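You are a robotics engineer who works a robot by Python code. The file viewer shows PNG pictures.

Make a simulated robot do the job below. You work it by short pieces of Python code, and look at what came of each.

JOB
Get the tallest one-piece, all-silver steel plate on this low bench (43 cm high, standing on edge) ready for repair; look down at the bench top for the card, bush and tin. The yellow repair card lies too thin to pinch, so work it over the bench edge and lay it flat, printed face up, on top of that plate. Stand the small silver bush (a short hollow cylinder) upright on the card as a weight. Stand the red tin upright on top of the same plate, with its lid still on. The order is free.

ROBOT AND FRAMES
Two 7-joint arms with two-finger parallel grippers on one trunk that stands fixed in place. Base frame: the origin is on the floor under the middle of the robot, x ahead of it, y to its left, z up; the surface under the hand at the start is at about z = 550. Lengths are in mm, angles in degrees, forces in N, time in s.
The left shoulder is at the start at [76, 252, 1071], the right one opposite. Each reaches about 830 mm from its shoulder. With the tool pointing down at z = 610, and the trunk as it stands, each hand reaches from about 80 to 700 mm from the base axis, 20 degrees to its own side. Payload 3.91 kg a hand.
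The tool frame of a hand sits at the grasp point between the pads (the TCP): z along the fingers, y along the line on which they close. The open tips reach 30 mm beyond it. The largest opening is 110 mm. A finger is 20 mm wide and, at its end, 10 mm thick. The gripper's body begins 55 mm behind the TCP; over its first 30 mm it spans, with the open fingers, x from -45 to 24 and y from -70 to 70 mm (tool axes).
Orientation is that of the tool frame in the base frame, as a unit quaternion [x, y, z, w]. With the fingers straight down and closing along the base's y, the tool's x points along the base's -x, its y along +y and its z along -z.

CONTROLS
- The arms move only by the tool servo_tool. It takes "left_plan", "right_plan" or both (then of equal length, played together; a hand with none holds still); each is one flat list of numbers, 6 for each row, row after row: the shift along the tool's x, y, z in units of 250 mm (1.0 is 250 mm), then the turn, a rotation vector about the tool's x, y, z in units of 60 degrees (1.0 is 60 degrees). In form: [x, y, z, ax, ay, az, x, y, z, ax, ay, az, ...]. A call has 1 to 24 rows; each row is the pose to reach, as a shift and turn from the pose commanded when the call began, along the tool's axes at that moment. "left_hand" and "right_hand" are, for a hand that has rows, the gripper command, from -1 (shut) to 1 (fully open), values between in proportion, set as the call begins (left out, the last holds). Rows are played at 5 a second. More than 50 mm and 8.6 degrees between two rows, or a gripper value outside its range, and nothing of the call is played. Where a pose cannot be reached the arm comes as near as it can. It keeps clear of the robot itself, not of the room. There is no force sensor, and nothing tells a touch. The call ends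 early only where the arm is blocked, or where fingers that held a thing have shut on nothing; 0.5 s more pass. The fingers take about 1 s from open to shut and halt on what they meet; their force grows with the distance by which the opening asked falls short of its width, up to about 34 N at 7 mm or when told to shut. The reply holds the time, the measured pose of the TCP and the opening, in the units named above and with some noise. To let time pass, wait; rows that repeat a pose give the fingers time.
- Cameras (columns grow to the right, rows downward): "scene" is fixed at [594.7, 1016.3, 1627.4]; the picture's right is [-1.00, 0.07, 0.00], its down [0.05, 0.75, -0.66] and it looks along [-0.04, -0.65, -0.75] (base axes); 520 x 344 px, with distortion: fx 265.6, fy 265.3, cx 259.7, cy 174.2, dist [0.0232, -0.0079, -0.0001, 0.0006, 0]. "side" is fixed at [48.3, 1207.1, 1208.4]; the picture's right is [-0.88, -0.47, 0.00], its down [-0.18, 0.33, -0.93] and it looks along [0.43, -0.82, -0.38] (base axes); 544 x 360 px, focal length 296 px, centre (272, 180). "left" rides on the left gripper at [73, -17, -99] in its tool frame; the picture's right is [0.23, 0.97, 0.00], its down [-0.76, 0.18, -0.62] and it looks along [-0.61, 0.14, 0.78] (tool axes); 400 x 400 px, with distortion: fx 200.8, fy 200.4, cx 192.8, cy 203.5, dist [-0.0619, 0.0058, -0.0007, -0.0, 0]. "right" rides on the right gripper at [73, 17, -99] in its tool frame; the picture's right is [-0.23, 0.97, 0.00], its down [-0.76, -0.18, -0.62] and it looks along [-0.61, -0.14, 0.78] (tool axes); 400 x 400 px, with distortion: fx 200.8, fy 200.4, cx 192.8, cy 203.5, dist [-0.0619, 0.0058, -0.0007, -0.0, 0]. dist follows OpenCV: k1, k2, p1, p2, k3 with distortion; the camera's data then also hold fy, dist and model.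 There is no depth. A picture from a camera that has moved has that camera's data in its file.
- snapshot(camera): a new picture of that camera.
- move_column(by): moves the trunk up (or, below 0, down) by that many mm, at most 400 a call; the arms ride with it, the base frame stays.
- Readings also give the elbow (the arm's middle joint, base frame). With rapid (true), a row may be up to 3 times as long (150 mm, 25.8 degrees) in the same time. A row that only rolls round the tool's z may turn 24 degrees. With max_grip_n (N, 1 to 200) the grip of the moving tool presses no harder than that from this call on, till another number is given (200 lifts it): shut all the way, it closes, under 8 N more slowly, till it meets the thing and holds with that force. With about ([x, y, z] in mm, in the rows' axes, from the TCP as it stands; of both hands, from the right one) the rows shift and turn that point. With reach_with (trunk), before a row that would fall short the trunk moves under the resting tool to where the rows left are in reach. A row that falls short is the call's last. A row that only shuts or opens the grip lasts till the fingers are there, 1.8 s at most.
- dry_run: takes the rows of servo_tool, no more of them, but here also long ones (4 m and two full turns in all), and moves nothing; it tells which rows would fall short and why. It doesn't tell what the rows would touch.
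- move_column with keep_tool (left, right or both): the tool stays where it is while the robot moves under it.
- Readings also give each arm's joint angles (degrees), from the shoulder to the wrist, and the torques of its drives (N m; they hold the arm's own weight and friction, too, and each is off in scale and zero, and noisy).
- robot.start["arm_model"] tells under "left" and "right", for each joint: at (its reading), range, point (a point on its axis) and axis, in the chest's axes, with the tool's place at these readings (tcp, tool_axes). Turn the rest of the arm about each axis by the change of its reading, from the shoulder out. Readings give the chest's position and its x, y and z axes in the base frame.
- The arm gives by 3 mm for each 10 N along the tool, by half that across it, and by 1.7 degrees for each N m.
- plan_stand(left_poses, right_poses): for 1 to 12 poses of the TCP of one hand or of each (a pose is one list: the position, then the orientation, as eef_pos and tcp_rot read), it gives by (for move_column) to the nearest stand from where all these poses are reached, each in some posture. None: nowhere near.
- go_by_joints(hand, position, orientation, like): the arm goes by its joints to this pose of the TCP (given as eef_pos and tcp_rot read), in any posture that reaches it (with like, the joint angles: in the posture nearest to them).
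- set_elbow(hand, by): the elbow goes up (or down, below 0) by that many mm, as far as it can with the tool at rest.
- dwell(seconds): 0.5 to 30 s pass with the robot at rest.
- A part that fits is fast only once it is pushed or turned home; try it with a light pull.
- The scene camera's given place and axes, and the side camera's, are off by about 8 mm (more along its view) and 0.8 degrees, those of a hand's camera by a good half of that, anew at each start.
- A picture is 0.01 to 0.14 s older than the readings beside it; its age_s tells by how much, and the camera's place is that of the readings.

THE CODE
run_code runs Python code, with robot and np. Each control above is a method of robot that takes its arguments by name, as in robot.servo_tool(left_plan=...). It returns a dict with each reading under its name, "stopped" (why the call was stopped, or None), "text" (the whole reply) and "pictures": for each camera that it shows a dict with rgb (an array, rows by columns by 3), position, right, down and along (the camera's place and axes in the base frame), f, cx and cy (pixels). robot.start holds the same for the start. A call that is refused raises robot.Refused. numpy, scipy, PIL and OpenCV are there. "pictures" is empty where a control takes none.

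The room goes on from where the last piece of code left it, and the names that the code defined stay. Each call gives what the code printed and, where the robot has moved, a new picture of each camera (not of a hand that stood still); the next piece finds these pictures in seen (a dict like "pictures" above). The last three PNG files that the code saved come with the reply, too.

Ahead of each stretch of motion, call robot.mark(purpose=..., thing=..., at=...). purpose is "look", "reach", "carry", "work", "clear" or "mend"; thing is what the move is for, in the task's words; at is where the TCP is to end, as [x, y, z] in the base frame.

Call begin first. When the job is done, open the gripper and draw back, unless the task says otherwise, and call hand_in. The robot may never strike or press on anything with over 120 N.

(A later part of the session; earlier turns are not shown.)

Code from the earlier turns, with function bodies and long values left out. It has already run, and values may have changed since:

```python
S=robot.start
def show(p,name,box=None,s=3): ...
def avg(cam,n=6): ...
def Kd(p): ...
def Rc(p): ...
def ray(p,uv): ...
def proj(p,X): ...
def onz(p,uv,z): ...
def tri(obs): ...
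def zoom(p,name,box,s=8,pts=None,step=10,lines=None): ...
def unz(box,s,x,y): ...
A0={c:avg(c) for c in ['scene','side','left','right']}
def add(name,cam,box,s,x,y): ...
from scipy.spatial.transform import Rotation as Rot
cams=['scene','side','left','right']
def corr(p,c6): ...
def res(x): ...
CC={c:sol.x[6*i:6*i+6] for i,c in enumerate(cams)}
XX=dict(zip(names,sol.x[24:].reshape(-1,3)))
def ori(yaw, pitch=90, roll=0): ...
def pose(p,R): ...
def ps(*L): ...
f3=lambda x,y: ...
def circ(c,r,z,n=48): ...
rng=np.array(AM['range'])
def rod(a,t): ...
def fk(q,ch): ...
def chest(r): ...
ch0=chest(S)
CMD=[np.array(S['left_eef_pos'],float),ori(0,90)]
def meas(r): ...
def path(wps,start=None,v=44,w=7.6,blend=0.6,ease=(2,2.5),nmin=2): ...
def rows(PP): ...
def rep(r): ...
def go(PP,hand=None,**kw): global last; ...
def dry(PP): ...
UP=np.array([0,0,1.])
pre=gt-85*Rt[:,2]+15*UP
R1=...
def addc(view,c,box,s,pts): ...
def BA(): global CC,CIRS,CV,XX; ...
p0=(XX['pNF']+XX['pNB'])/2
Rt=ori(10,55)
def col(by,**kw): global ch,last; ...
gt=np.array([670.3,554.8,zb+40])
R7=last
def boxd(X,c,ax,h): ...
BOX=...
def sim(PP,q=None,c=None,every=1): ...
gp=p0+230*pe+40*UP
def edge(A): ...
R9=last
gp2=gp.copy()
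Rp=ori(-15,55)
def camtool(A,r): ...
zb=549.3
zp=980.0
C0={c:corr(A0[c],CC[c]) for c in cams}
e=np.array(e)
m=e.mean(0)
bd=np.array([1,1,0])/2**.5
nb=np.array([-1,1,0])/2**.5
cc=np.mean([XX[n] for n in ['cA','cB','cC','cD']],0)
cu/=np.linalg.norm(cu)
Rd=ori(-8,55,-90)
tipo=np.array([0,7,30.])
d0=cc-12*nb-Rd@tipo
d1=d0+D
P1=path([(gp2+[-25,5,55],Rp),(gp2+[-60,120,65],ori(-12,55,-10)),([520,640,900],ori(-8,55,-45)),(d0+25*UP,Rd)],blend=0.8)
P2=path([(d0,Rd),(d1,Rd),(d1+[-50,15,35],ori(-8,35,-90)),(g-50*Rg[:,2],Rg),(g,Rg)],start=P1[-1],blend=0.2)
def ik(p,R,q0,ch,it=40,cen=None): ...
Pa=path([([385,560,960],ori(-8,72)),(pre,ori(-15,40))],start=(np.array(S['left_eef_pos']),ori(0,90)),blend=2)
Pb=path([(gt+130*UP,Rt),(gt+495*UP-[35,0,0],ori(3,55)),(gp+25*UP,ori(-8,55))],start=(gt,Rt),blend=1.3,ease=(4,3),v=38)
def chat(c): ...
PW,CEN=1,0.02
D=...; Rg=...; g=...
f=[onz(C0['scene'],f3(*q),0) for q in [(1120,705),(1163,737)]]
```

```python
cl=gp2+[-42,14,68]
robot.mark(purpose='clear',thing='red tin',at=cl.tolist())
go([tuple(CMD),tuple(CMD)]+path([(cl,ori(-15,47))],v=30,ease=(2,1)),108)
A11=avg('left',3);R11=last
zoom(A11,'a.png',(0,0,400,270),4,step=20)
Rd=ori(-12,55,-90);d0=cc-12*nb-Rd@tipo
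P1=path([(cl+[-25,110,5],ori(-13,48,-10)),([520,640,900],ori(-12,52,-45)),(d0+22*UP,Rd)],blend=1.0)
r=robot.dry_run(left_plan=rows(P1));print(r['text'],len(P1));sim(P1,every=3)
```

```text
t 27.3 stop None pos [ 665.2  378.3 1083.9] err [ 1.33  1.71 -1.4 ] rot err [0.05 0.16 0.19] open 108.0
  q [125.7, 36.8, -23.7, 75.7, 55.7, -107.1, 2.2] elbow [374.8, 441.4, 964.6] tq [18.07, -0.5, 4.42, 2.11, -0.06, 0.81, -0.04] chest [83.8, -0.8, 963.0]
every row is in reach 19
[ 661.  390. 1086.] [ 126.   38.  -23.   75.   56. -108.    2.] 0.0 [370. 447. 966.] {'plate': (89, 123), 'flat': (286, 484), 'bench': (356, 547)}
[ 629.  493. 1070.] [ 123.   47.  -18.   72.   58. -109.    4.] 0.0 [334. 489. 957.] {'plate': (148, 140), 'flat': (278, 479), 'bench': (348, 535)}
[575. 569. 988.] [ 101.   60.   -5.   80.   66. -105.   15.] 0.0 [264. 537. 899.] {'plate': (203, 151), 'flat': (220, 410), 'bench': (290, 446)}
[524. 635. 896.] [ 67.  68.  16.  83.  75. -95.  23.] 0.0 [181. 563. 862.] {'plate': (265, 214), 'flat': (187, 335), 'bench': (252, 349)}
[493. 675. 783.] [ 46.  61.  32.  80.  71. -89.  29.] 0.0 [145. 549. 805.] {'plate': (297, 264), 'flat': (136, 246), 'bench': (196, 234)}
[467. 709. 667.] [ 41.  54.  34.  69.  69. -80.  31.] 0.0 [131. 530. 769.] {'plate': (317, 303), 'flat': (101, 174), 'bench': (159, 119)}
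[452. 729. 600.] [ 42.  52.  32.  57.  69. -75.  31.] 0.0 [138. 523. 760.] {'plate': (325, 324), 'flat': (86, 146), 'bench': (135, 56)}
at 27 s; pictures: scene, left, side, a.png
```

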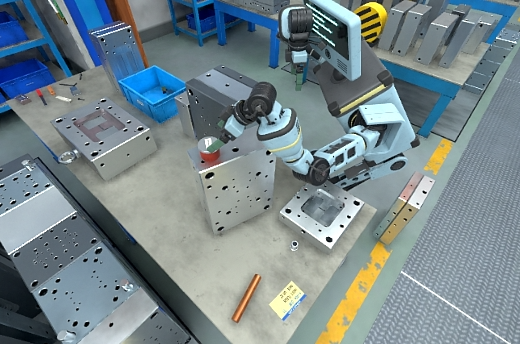

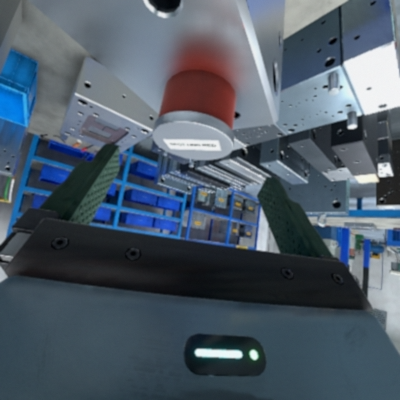

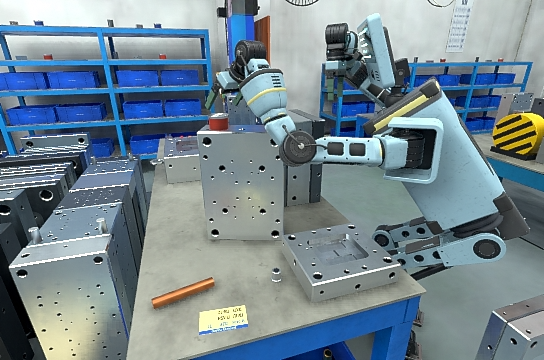

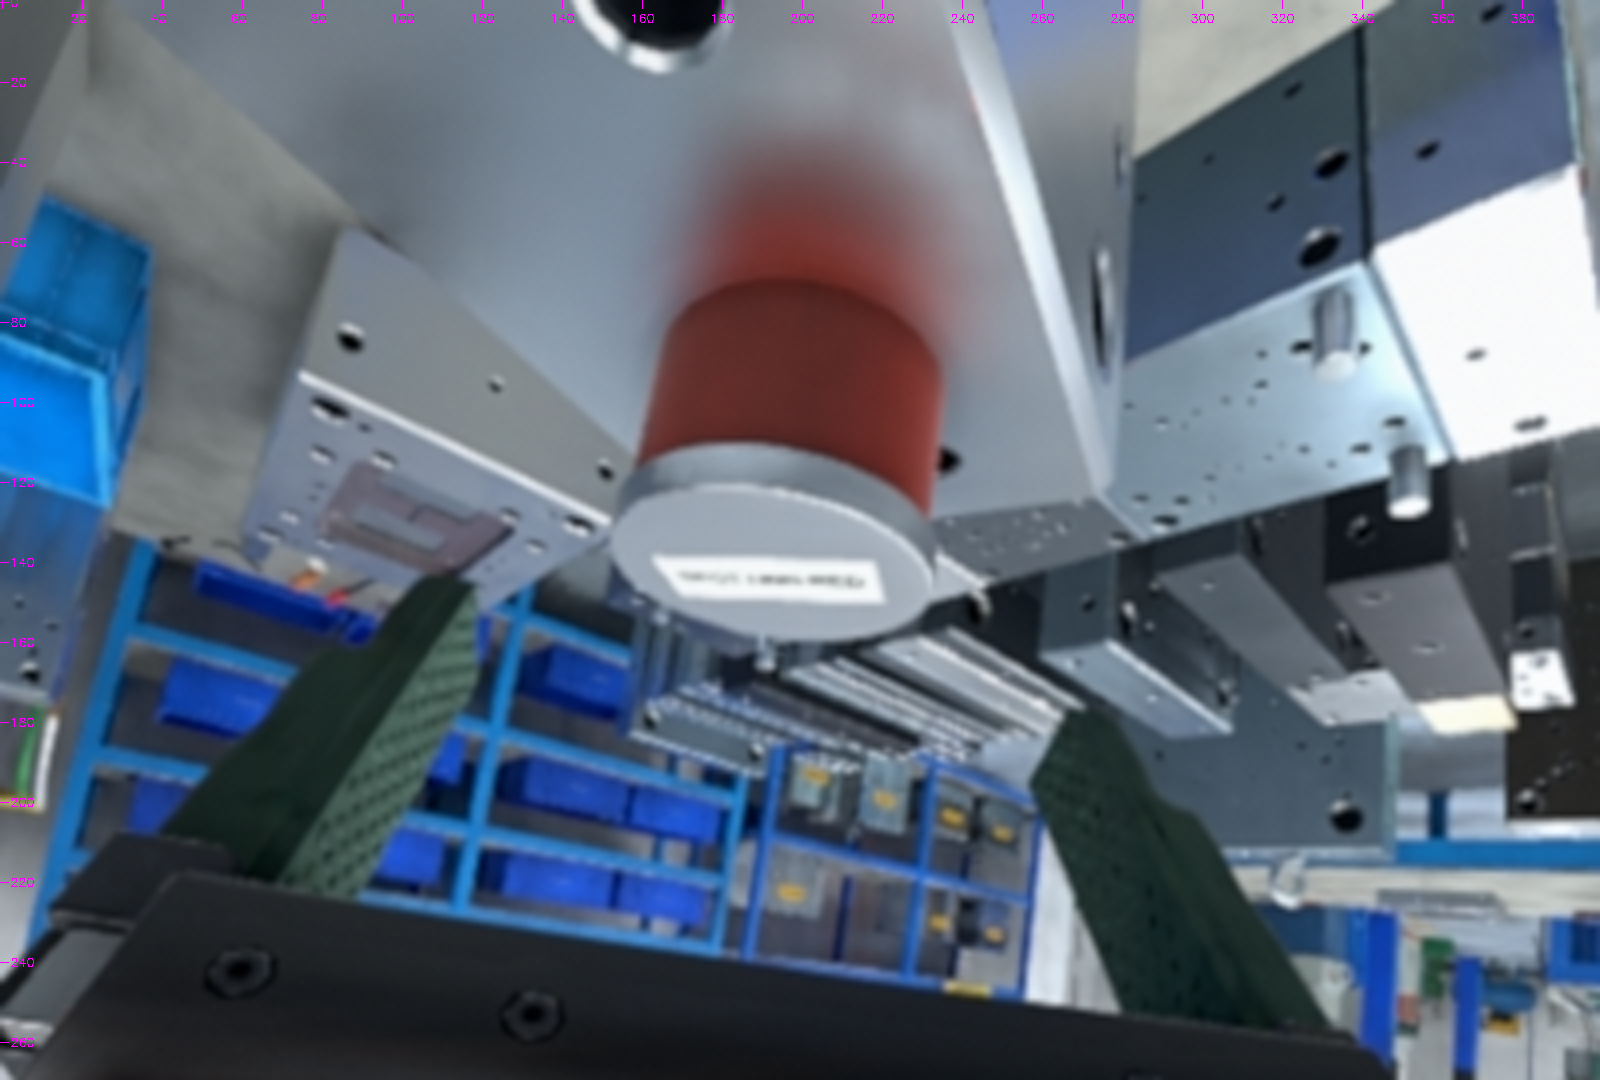

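```python
robot.mark(purpose='reach',thing='yellow repair card',at=d0.tolist())
go(P1,0)
A12={c:avg(c,3) for c in ['side','left']};R12=last
C12={c:corr(A12[c],CC[c]) for c in A12}
card=[XX[n] for n in ['cA','cB','cC','cD','cA']]
p,R=meas(last)
zoom(C12['left'],'a.png',(0,0,400,270),4,step=20,lines=[proj(C12['left'],card)],pts=proj(C12['left'],[p+R@tipo,p+R@[10,0,30],p+R@[10,10,30],p+R@[10,-10,30],cc-12*nb]))
zoom(A12['side'],'b.png',(170,220,340,360),7)
```

```text
t 31.6 stop None pos [452.1 730.3 598.5] err [ 0.17  1.14 -1.65] rot err [-0.05  0.17  0.06] open 0.0
  q [43.5, 51.3, 32.1, 56.6, 67.6, -75.1, 30.0] elbow [141.6, 521.2, 757.8] tq [6.63, 16.36, 5.28, 5.08, 0.44, 0.4, 0.04] chest [84.0, -0.7, 962.7]
at 32 s; pictures: scene, left, side, a.png, b.png
```

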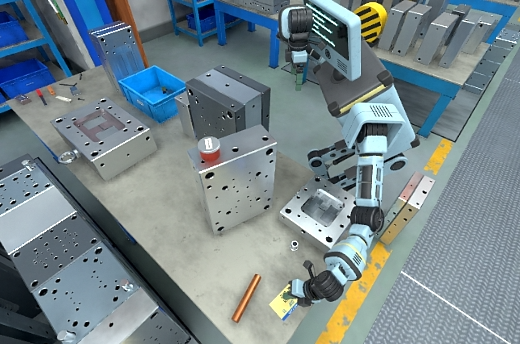

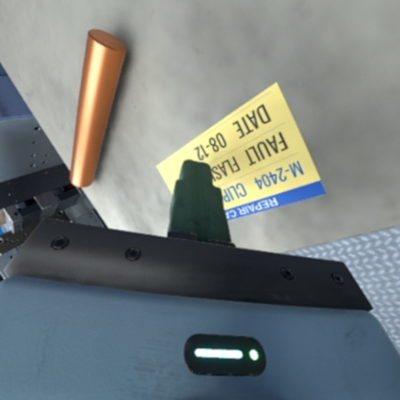

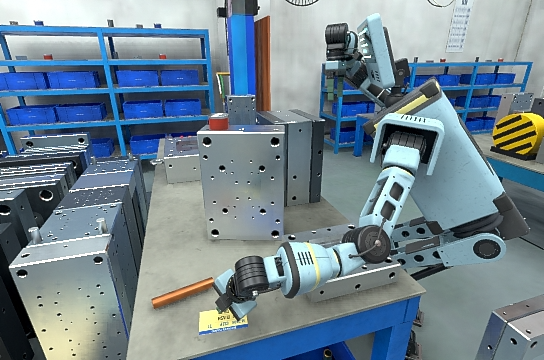

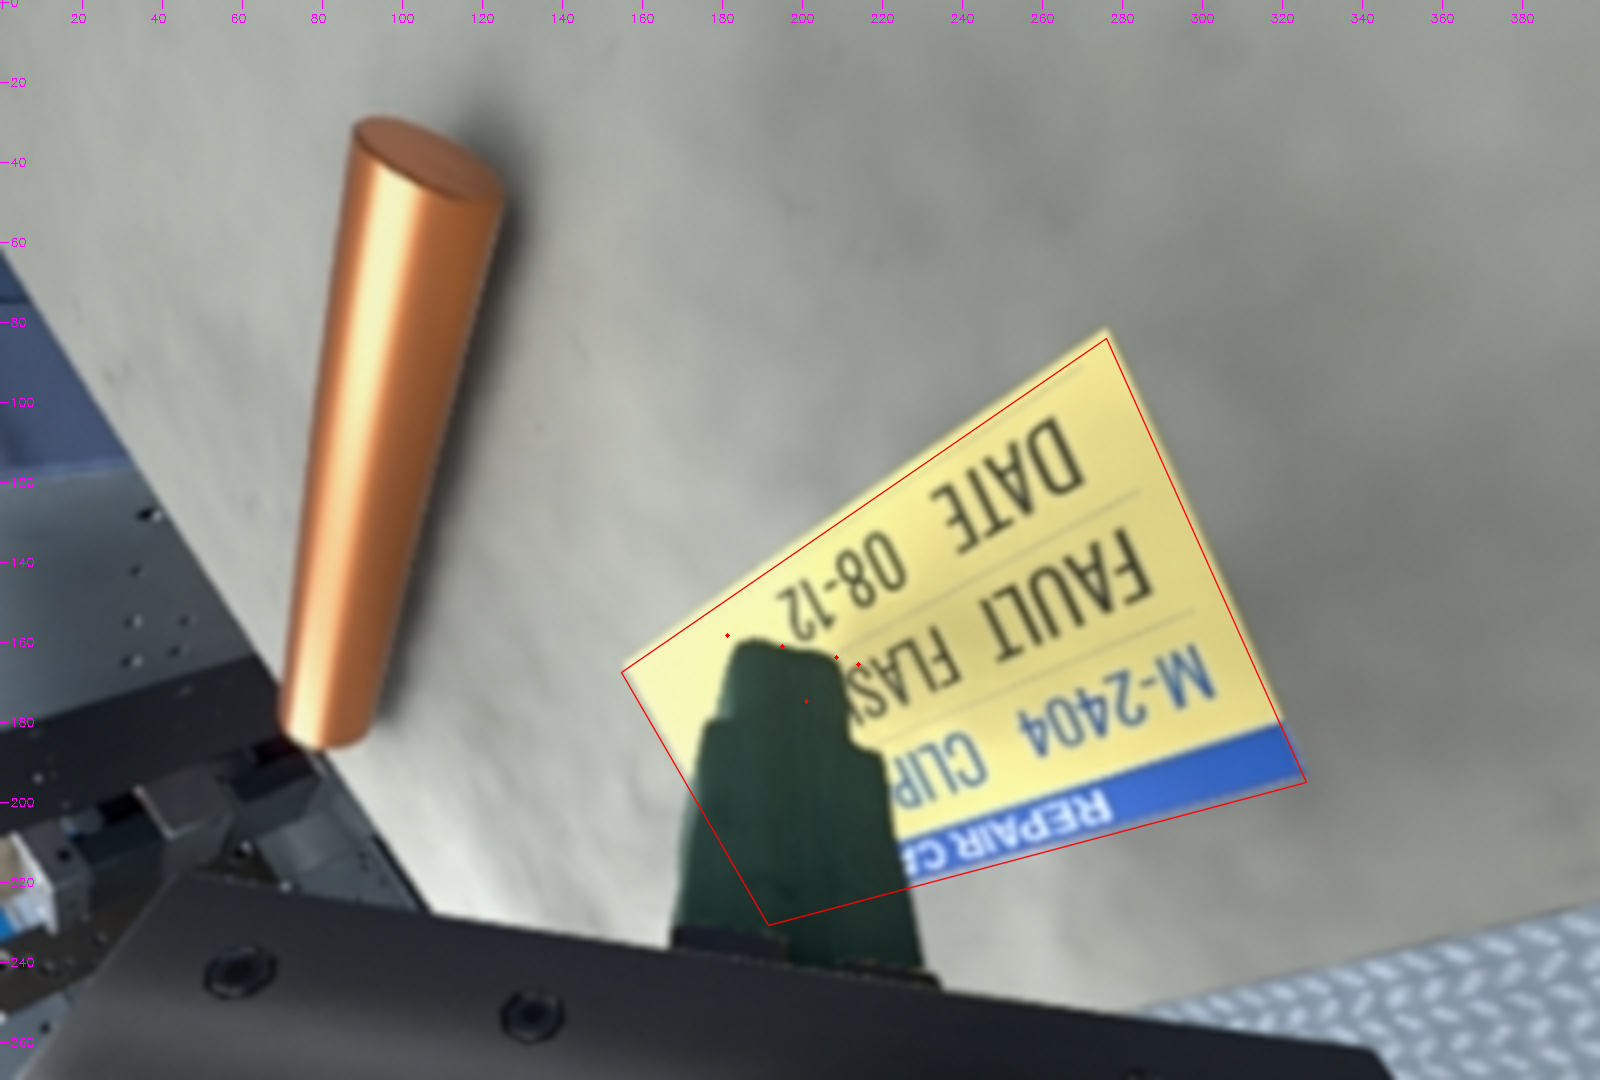

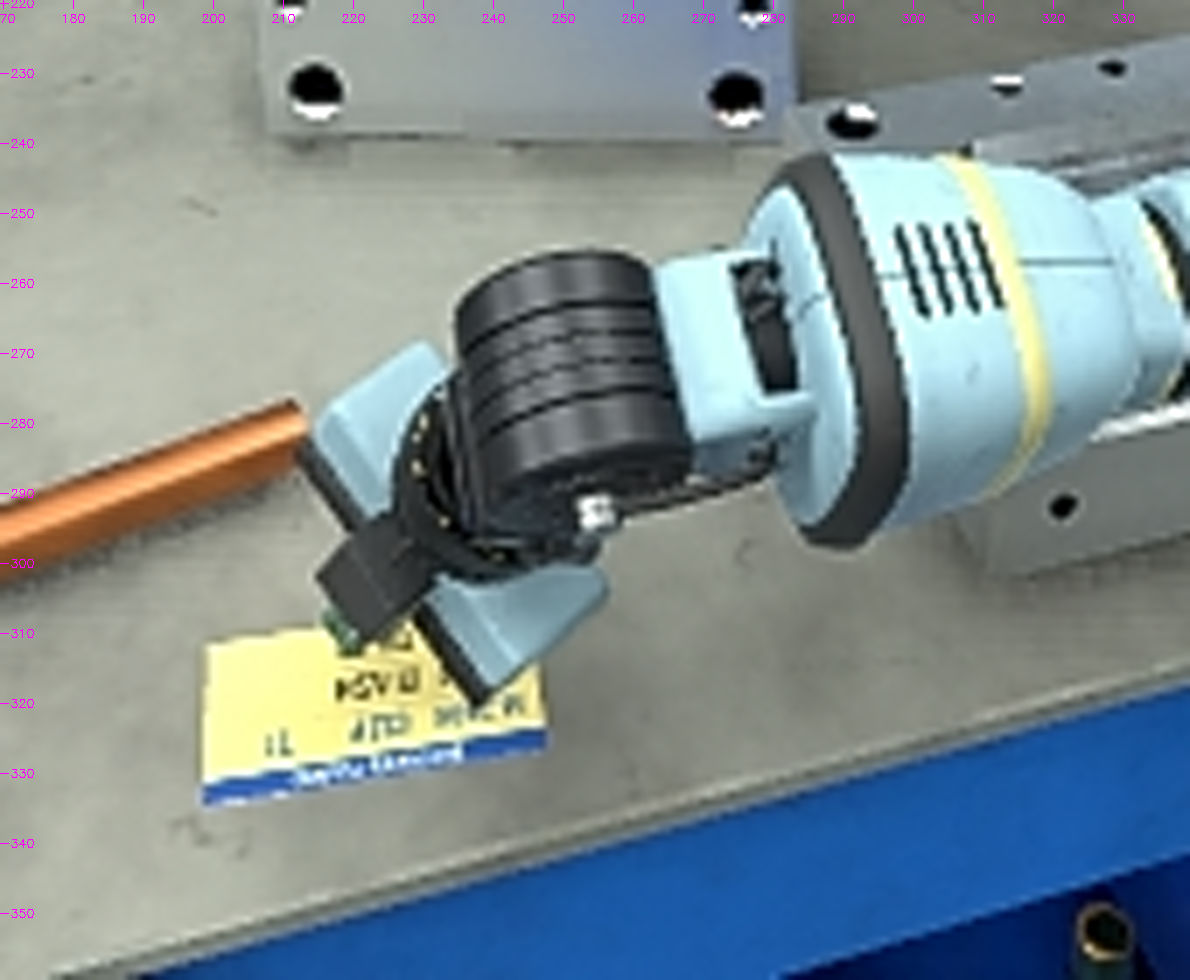

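```python
f4=lambda x,y:unz((0,0),4,x,y)
for n,q in [('cA',(1107,327)),('cB',(1306,773)),('cD',(621,663))]: X=onz(C12['left'],f4(*q),549.8);print(n,X,X-XX[n],(X-m)@nb)
print('edge',[(onz(C12['left'],f4(*q),zb)-m)@nb for q in [(1140,1005),(1350,958),(1595,900)]])
d0=d0-[0.2,1.5,0]
go([(d0+12*UP,Rd),(d0+5*UP,Rd),(d0+2*UP,Rd),(d0,Rd)])
R13=last
if meas(last)[0][2]-d0[2]>-0.3:
    D=(-10-(cc-m)@nb)*nb-138*bd
    robot.mark(purpose='work',thing='yellow repair card',at=(d0+D).tolist())
    go(path([(d0+0.3*D,Rd)],v=14,ease=(2,1)))
    A14={c:avg(c,3) for c in ['side','left']};R14=last
    C14={c:corr(A14[c],CC[c]) for c in A14}
    zoom(C14['left'],'a.png',(0,0,400,270),4,step=20,lines=[proj(C14['left'],card+0.3*D)])
```

```text
cA [428.64 663.52 549.8 ] [ 0.11 -1.41  0.17] -113.42136857515963
cB [380.88 722.73 549.8 ] [ 0.49 -1.49  0.09] -37.78598668139838
cD [528.96 743.82 549.8 ] [-0.17 -2.47  0.14] -127.57417964868807
edge [np.float64(-3.1804489660942776), np.float64(-3.0798774615613267), np.float64(-2.985401007417075)]
t 32.6 stop None pos [451.1 728.2 580.6] err [-0.63  0.54  2.45] rot err [ 0.18 -0.11  0.06] open 0.0
  q [44.2, 50.2, 31.4, 54.1, 67.5, -73.2, 27.6] elbow [146.9, 516.9, 753.8] tq [5.61, 14.17, 3.25, 3.15, -0.09, 0.36, -0.06] chest [84.0, -0.6, 962.6]
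t 33.8 stop None pos [408.7 715.  578.8] err [1.33 1.53 0.65] rot err [ 0.34 -0.54  0.21] open 0.0
  q [31.1, 46.7, 40.7, 66.7, 69.0, -74.6, 30.6] elbow [94.4, 508.5, 733.2] tq [2.95, 13.35, 3.3, 2.78, -0.09, -0.51, -0.05] chest [84.3, -0.3, 962.5]
at 34 s; pictures: scene, left, side, a.png
```

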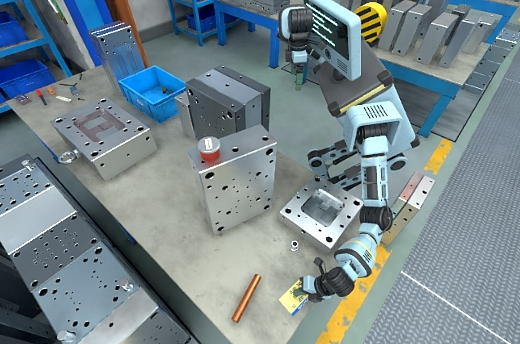

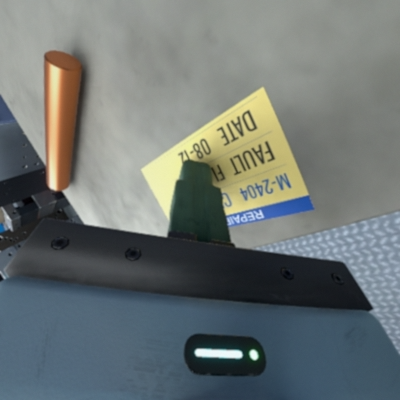

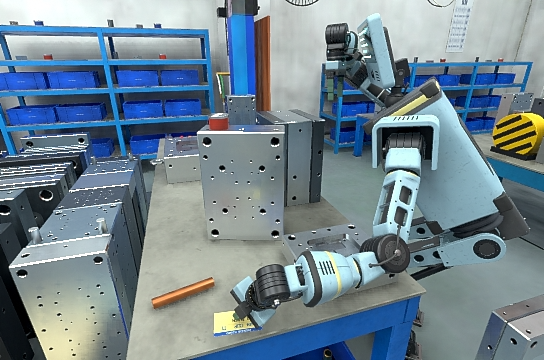

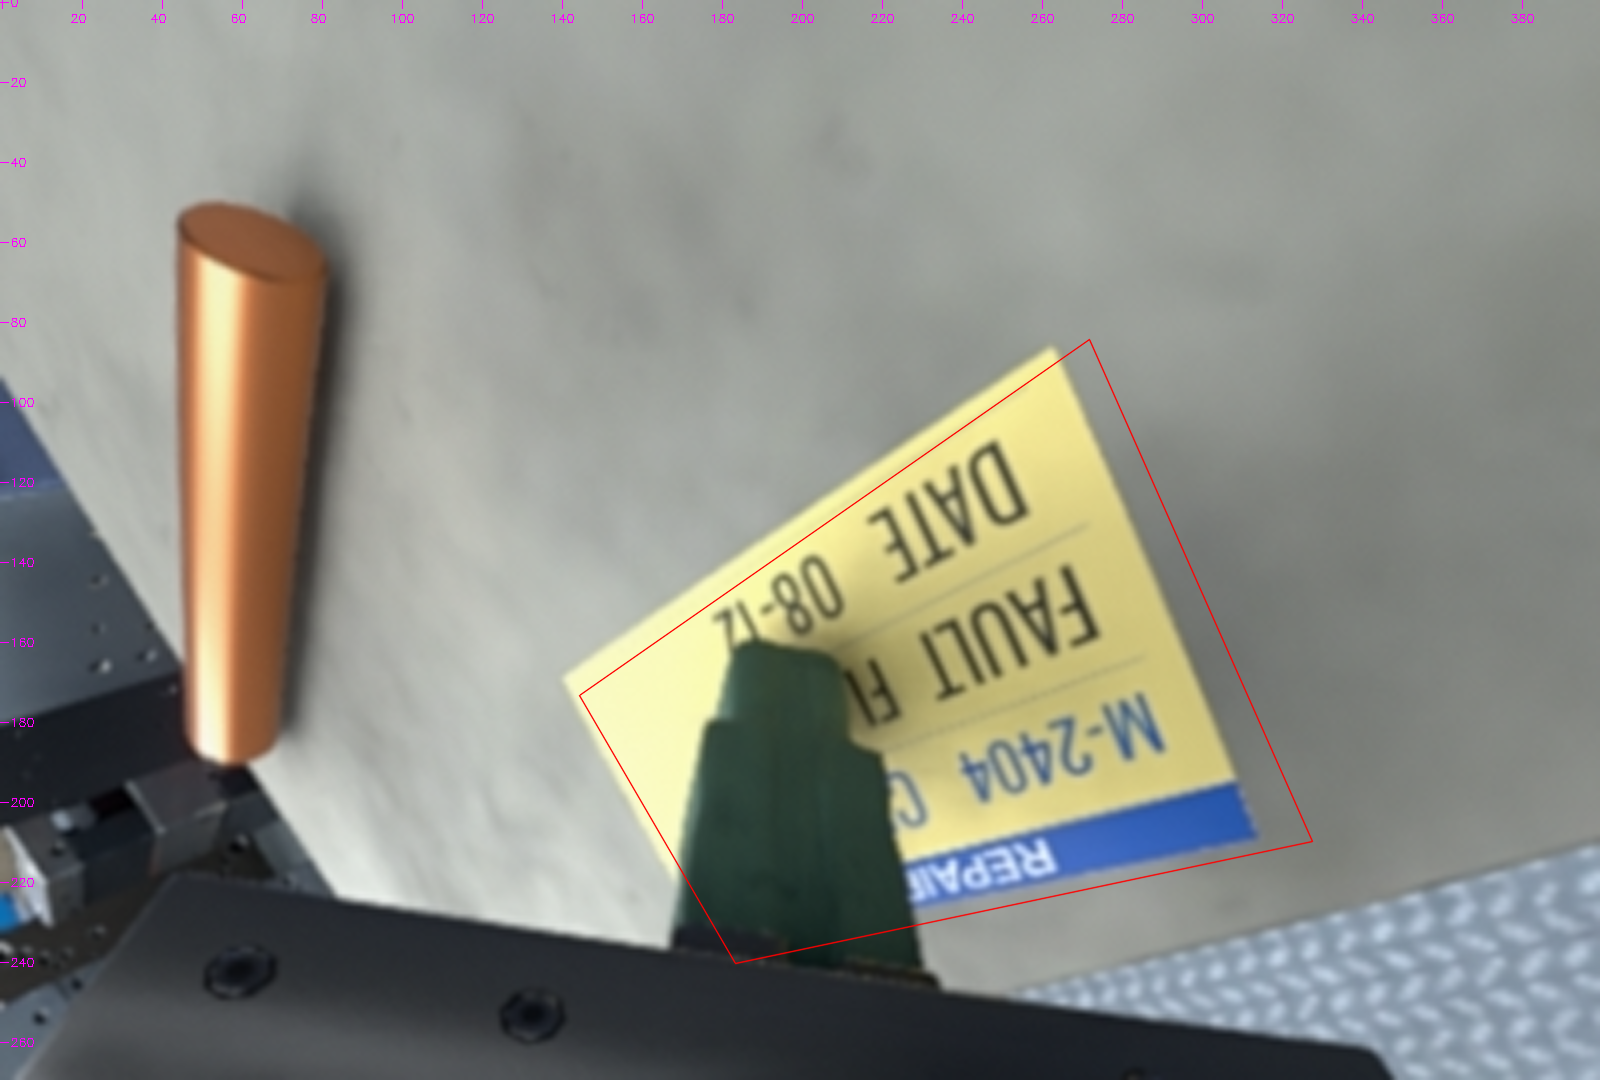

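```python
HL,HW=64.5,38.2
LOC={'A':(-HL,-HW),'B':(-HL,HW),'C':(HL,HW),'D':(HL,-HW)}
def cardfit(p,obs,z):
    X=np.array([onz(p,uv,z)[:2] for uv in obs.values()]);Y=np.array([LOC[k] for k in obs])
    a,b_=X-X.mean(0),Y-Y.mean(0);th=np.arctan2((b_[:,0]*a[:,1]-b_[:,1]*a[:,0]).sum(),(a*b_).sum())
    R2=np.array([[np.cos(th),-np.sin(th)],[np.sin(th),np.cos(th)]]);c=X.mean(0)-R2@Y.mean(0)
    print('card',c,np.degrees(th),'scale',np.linalg.norm(a)/np.linalg.norm(b_),'res',np.abs(Y@R2.T+c-X).max())
    return np.r_[c,z],np.degrees(th)
c1,th1=cardfit(C14['left'],{'A':f4(1054,345),'B':f4(1261,836),'D':f4(561,678)},549.8)
en=[(onz(C14['left'],f4(*q),zb)-m)@nb for q in [(1010,990),(1300,915),(1595,840)]];print(en,(c1-m)@nb,(c1-m)@bd)
en=np.mean(en)
D2=(en-10-(c1-m)@nb)*nb+(-19-(c1-m)@bd)*bd;print(D2)
assert np.linalg.norm(D2-0.7*D)<12
d1=CMD[0]+D2
robot.mark(purpose='work',thing='yellow repair card',at=d1.tolist())
go(path([(d1,Rd)],v=18,ease=(1,2)))
A15={c:avg(c,3) for c in ['side','left']};R15=last
C15={c:corr(A15[c],CC[c]) for c in A15}
zoom(C15['left'],'a.png',(0,0,400,270),4,step=20)
zoom(A15['side'],'b.png',(210,220,380,360),7)
```

```text
card [416.44 720.85] 37.361347176621834 scale 0.9925160596707652 res 0.5723123518727107
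[np.float64(-3.6207663342576737), np.float64(-3.8988030379677534), np.float64(-3.322814283929904)] -64.26240788839122 82.0455350128179
[-107.26  -35.64    0.  ]
t 35.9 stop None pos [300.  678.9 580.4] err [-0.11  1.07  2.25] rot err [ 0.21 -0.37  0.16] open 0.0
  q [11.2, 35.4, 56.9, 86.6, 72.0, -79.0, 30.9] elbow [-4.0, 463.8, 713.8] tq [-2.07, 10.06, 4.42, 3.03, -0.12, -0.5, -0.01] chest [84.4, -0.2, 962.5]
at 36 s; pictures: scene, left, side, a.png, b.png
```

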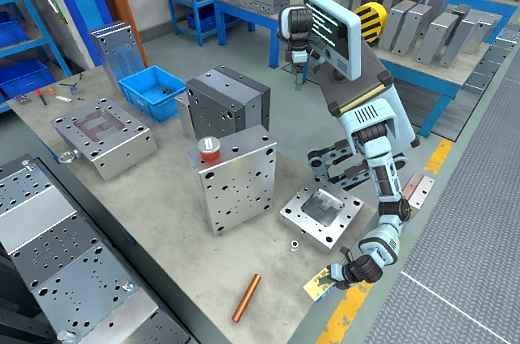

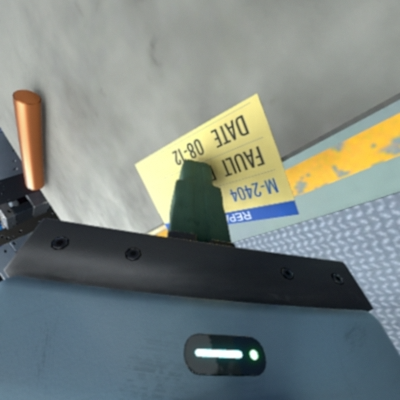

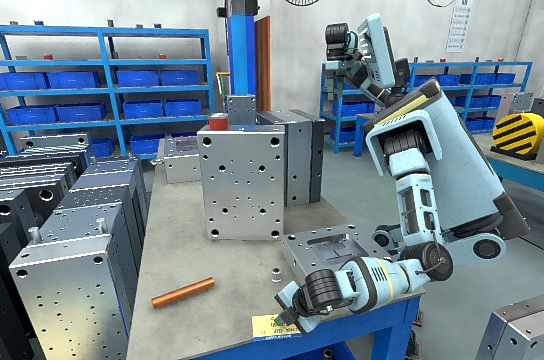

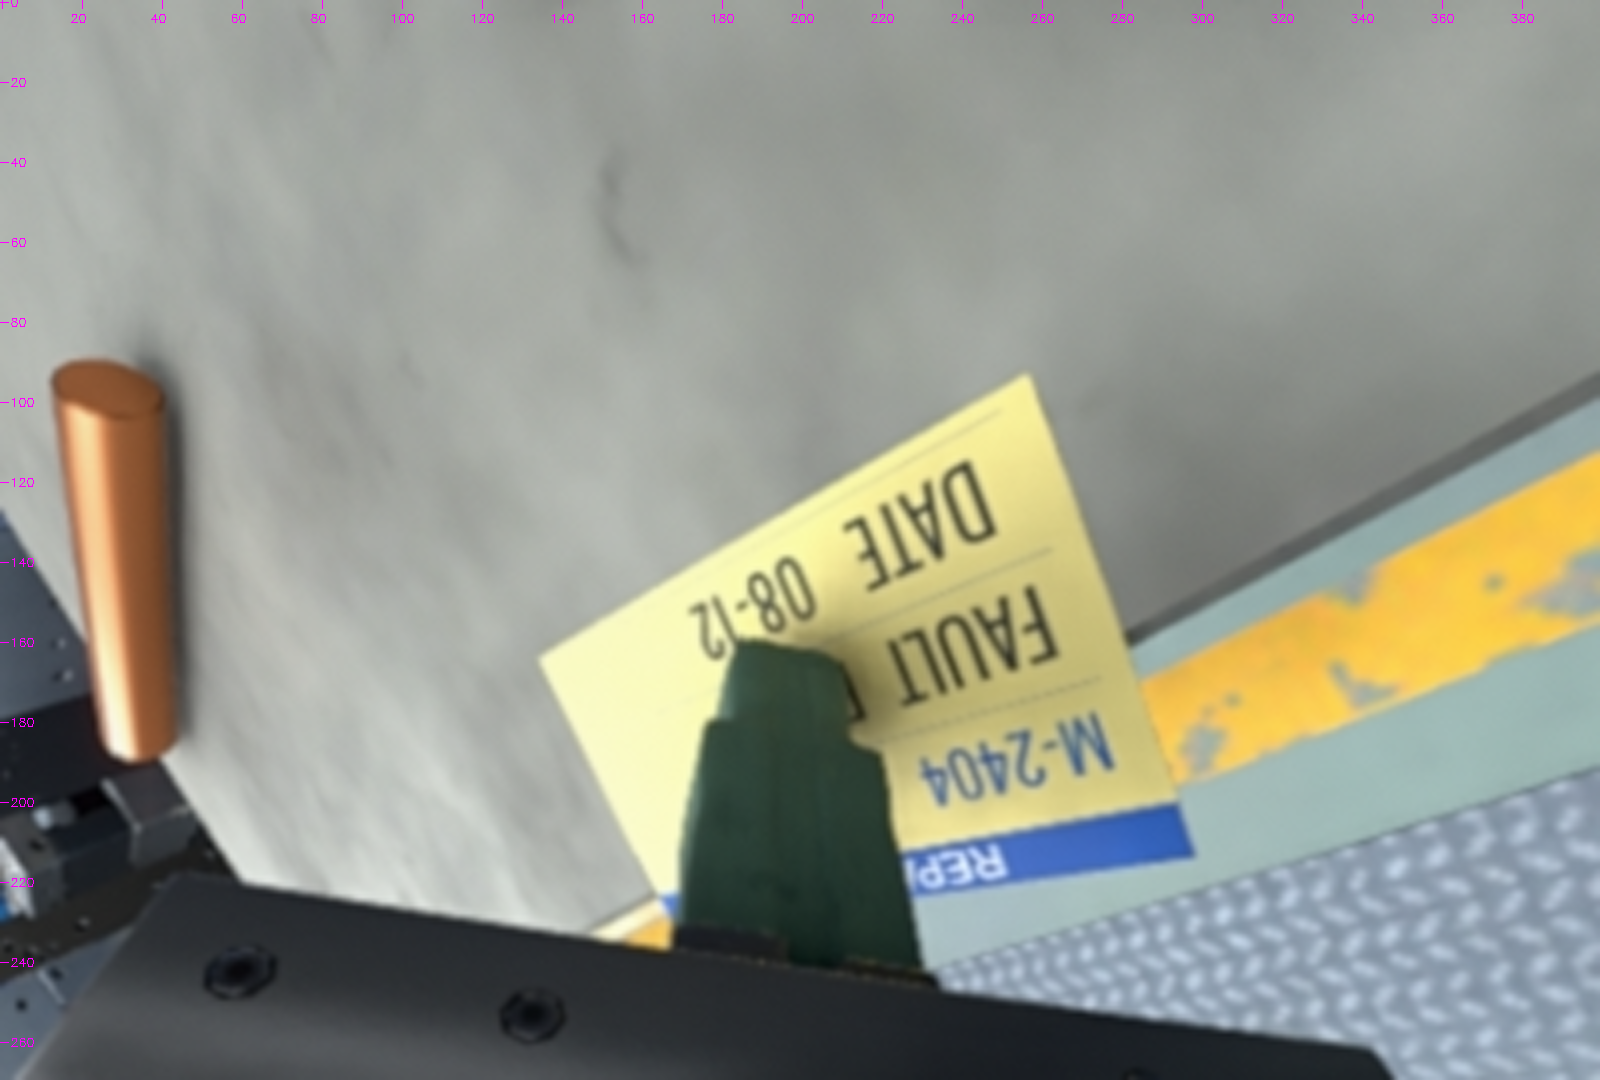

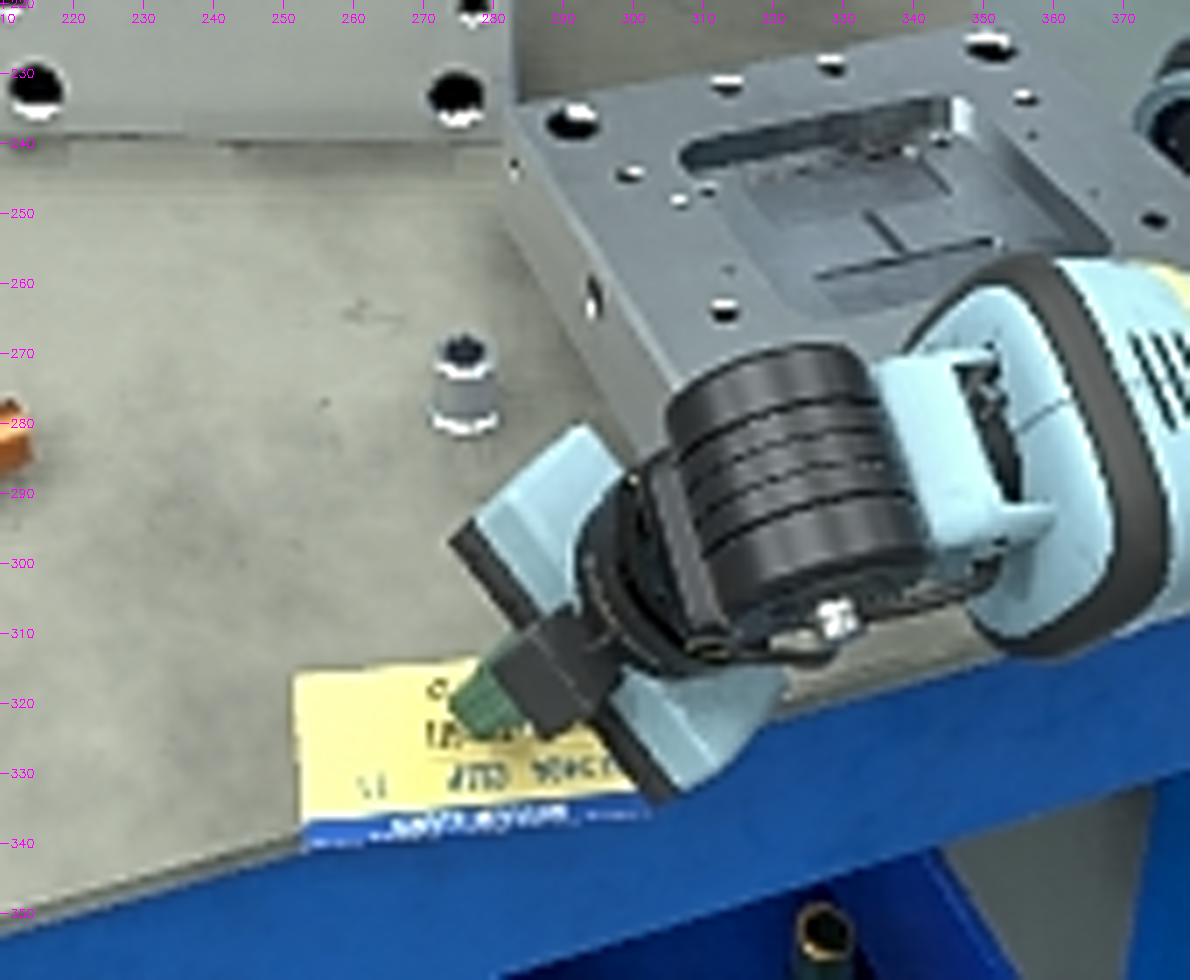

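```python
c2,th2=cardfit(C15['left'],{'A':f4(1030,372),'B':f4(1196,856),'D':f4(537,658)},549.8)
ens=[(onz(C15['left'],f4(*q),zb)-m)@nb for q in [(1128,630),(1350,505),(1595,370),(610,915)]];en=np.mean(ens)
def corner(c,th,k): return c+Rot.from_euler('z',th,degrees=True).apply([*LOC[k],0])
B=corner(c2,th2,'B');print(ens,'centre',(c2-m)@nb-en,(c2-m)@bd,'B',B,(B-m)@nb-en,'C',(corner(c2,th2,'C')-m)@nb-en)
Rg=ori(-14,0,-90);g=B-4*Rg[:,2]+0*Rg[:,0];g[2]=551.5
print('tip corners n',[(g+Rg@[x,0,31]-m)@nb-en for x in(-10,10)])
pg=g-18*bd+14*nb
PP=path([(d1+14*UP,Rd),(d1+[-75,-18,30],ori(-13,38,-90)),(pg-25*bd+20*UP,ori(-13,15,-90)),(pg-25*bd,ori(-13,4,-90)),(pg,Rg)],blend=.4,ease=(1,2),v=35)
for p,R in PP:
    tips=np.array([p+R@[x,y,z] for x in(-10,10) for y,z in((15,31),(25,30),(31,4),(33,-40))]);loc=Rot.from_euler('z',-th2,degrees=True).apply(tips-c2)
    print(p.round(),'lower finger to card',boxd(loc,np.zeros(3),[1,0],np.array([HL,HW,.5])).min().round(),'bench',boxd(tips,*BOX['bench']).min().round(),loc[0].round(),loc[4].round())
sim(PP+[(g,Rg)]);dry(PP+[(g,Rg)])
```

```text
card [314.66 685.65] 33.40795276135339 scale 0.9886847978505455 res 1.0000126514760268
[np.float64(-3.7043020180438453), np.float64(-3.9916194492890646), np.float64(-3.916999162286068), np.float64(-3.5748124157156806)] centre -13.381598585673162 -14.81591880652649 B [239.78 682.02 549.8 ] 36.99999767569185 C 11.078485824769123
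tip corners n [np.float64(19.006861305835383), np.float64(8.706099807634283)]
[292. 676. 591.] lower finger to card 1.0 bench 3.0 [-13.   7.   7.] [-27.  -7.   7.]
[263. 669. 600.] lower finger to card 11.0 bench 12.0 [-38.  14.  17.] [-52.  -0.  17.]
[235. 662. 605.] lower finger to card 17.0 bench 21.0 [-62.  21.  24.] [-77.   7.  24.]
[219. 660. 600.] lower finger to card 19.0 bench 22.0 [-74.  26.  21.] [-89.  12.  21.]
[210. 661. 590.] lower finger to card 18.0 bench 21.0 [-79.  29.  13.] [-93.  15.  13.]
[202. 662. 579.] lower finger to card 19.0 bench 20.0 [-83.  32.   5.] [-98.  18.   5.]
[196. 662. 568.] lower finger to card 22.0 bench 21.0 [-86.  33.  -4.] [-100.   20.   -4.]
[197. 664. 556.] lower finger to card 22.0 bench 20.0 [-83.  32. -12.] [-97.  19. -12.]
[206. 673. 552.] lower finger to card 14.0 bench 19.0 [-70.  34. -14.] [-84.  20. -14.]
[213. 680. 552.] lower finger to card 13.0 bench 18.0 [-59.  35. -13.] [-74.  22. -13.]
[292. 676. 591.] [  9.  35.  59.  88.  75. -80.  31.] 0.0 [-14. 461. 717.] {'plate': (394, 356), 'flat': (90, 69), 'bench': (116, 68)}
[263. 669. 600.] [  6.  30.  65.  90.  81. -80.  25.] 0.0 [-36. 442. 712.] {'plate': (417, 379), 'flat': (88, 88), 'bench': (112, 80)}
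[235. 662. 605.] [  4.  26.  69.  90.  88. -81.  18.] 0.0 [-52. 423. 707.] {'plate': (439, 399), 'flat': (86, 102), 'bench': (107, 91)}
[219. 660. 600.] [  5.  24.  71.  86.  95. -82.  12.] 0.0 [-54. 411. 700.] {'plate': (453, 415), 'flat': (80, 109), 'bench': (99, 93)}
[210. 661. 590.] [  7.  23.  73.  80. 100. -83.   4.] 0.0 [-49. 406. 694.] {'plate': (460, 429), 'flat': (70, 114), 'bench': (90, 94)}
[202. 662. 579.] [  9.  22.  74.  73. 105. -86.  -2.] 0.0 [-40. 404. 688.] {'plate': (457, 444), 'flat': (59, 122), 'bench': (83, 90)}
[196. 662. 568.] [ 11.  23.  74.  65. 109. -89.  -9.] 0.0 [-28. 407. 684.] {'plate': (445, 456), 'flat': (49, 130), 'bench': (77, 87)}
[197. 664. 556.] [ 15.  25.  75.  55. 113. -94. -15.] 0.0 [-10. 417. 681.] {'plate': (430, 464), 'flat': (41, 135), 'bench': (70, 84)}
[206. 673. 552.] [ 18.  29.  74.  45. 114. -97. -20.] 0.0 [ 11. 437. 687.] {'plate': (414, 470), 'flat': (44, 140), 'bench': (67, 84)}
[213. 680. 552.] [  21.   32.   74.   38.  114. -100.  -23.] 0.0 [ 25. 452. 694.] {'plate': (404, 473), 'flat': (49, 142), 'bench': (69, 84)}
[236. 683. 552.] [ 23.  33.  73.  38. 113. -98. -22.] 0.0 [ 38. 455. 692.] {'plate': (393, 460), 'flat': (43, 129), 'bench': (61, 70)}
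every row is in reach
at 36 s; pictures: scene, side
```

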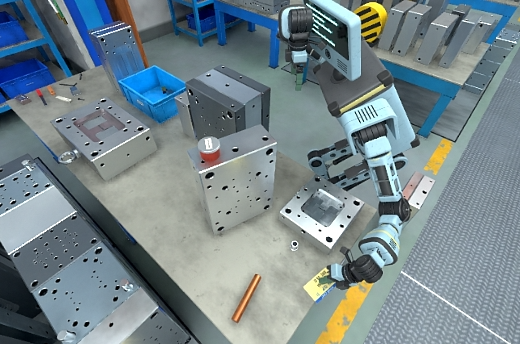

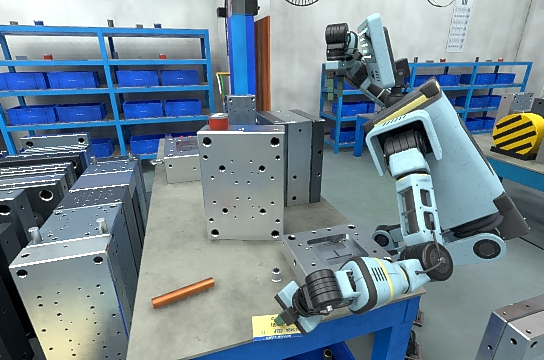

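```python
robot.mark(purpose='reach',thing='yellow repair card',at=g.tolist())
go([(d1+[1.5,0.5,7],Rd),(d1+[-2,0,20],Rd)])
PP=path([(d1+[-75,-18,32],ori(-13,38,-90)),(pg-25*bd+22*UP,ori(-13,15,-90)),(pg-25*bd,ori(-13,4,-90)),(pg,Rg)],blend=.4,ease=(1,2),v=35)
go(PP,30)
A16={c:avg(c,3) for c in ['scene','side','left']};R16=last
C16={c:corr(A16[c],CC[c]) for c in A16}
cardp=[corner(c2,th2,k) for k in 'ABCDA']
zoom(C16['left'],'a.png',(100,30,300,270),5,step=20,lines=[proj(C16['left'],cardp)])
zoom(C16['side'],'b.png',(230,260,380,360),8,lines=[proj(C16['side'],cardp)])
zoom(C16['scene'],'c.png',(290,240,390,320),10,lines=[proj(C16['scene'],cardp)])
```

```text
t 36.8 stop None pos [297.7 678.7 596.8] err [-0.41  0.87 -1.35] rot err [0.1  0.15 0.11] open 0.0
  q [9.8, 36.0, 58.6, 89.0, 72.7, -81.0, 33.0] elbow [-10.9, 469.0, 718.0] tq [-0.24, 13.09, 6.3, 4.2, 0.54, 0.32, -0.06] chest [82.4, 0.9, 963.6]
t 39.2 stop None pos [212.  680.8 549.8] err [-1.27  0.64 -1.7 ] rot err [-0.05  0.06  0.04] open 29.8
  q [22.1, 31.7, 76.7, 38.4, 110.4, -100.6, -22.4] elbow [30.6, 452.3, 691.1] tq [-2.37, 13.51, 2.29, 4.34, 0.9, -0.52, -0.03] chest [82.3, 0.8, 963.6]
at 39 s; pictures: scene, left, side, a.png, b.png, c.png
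```

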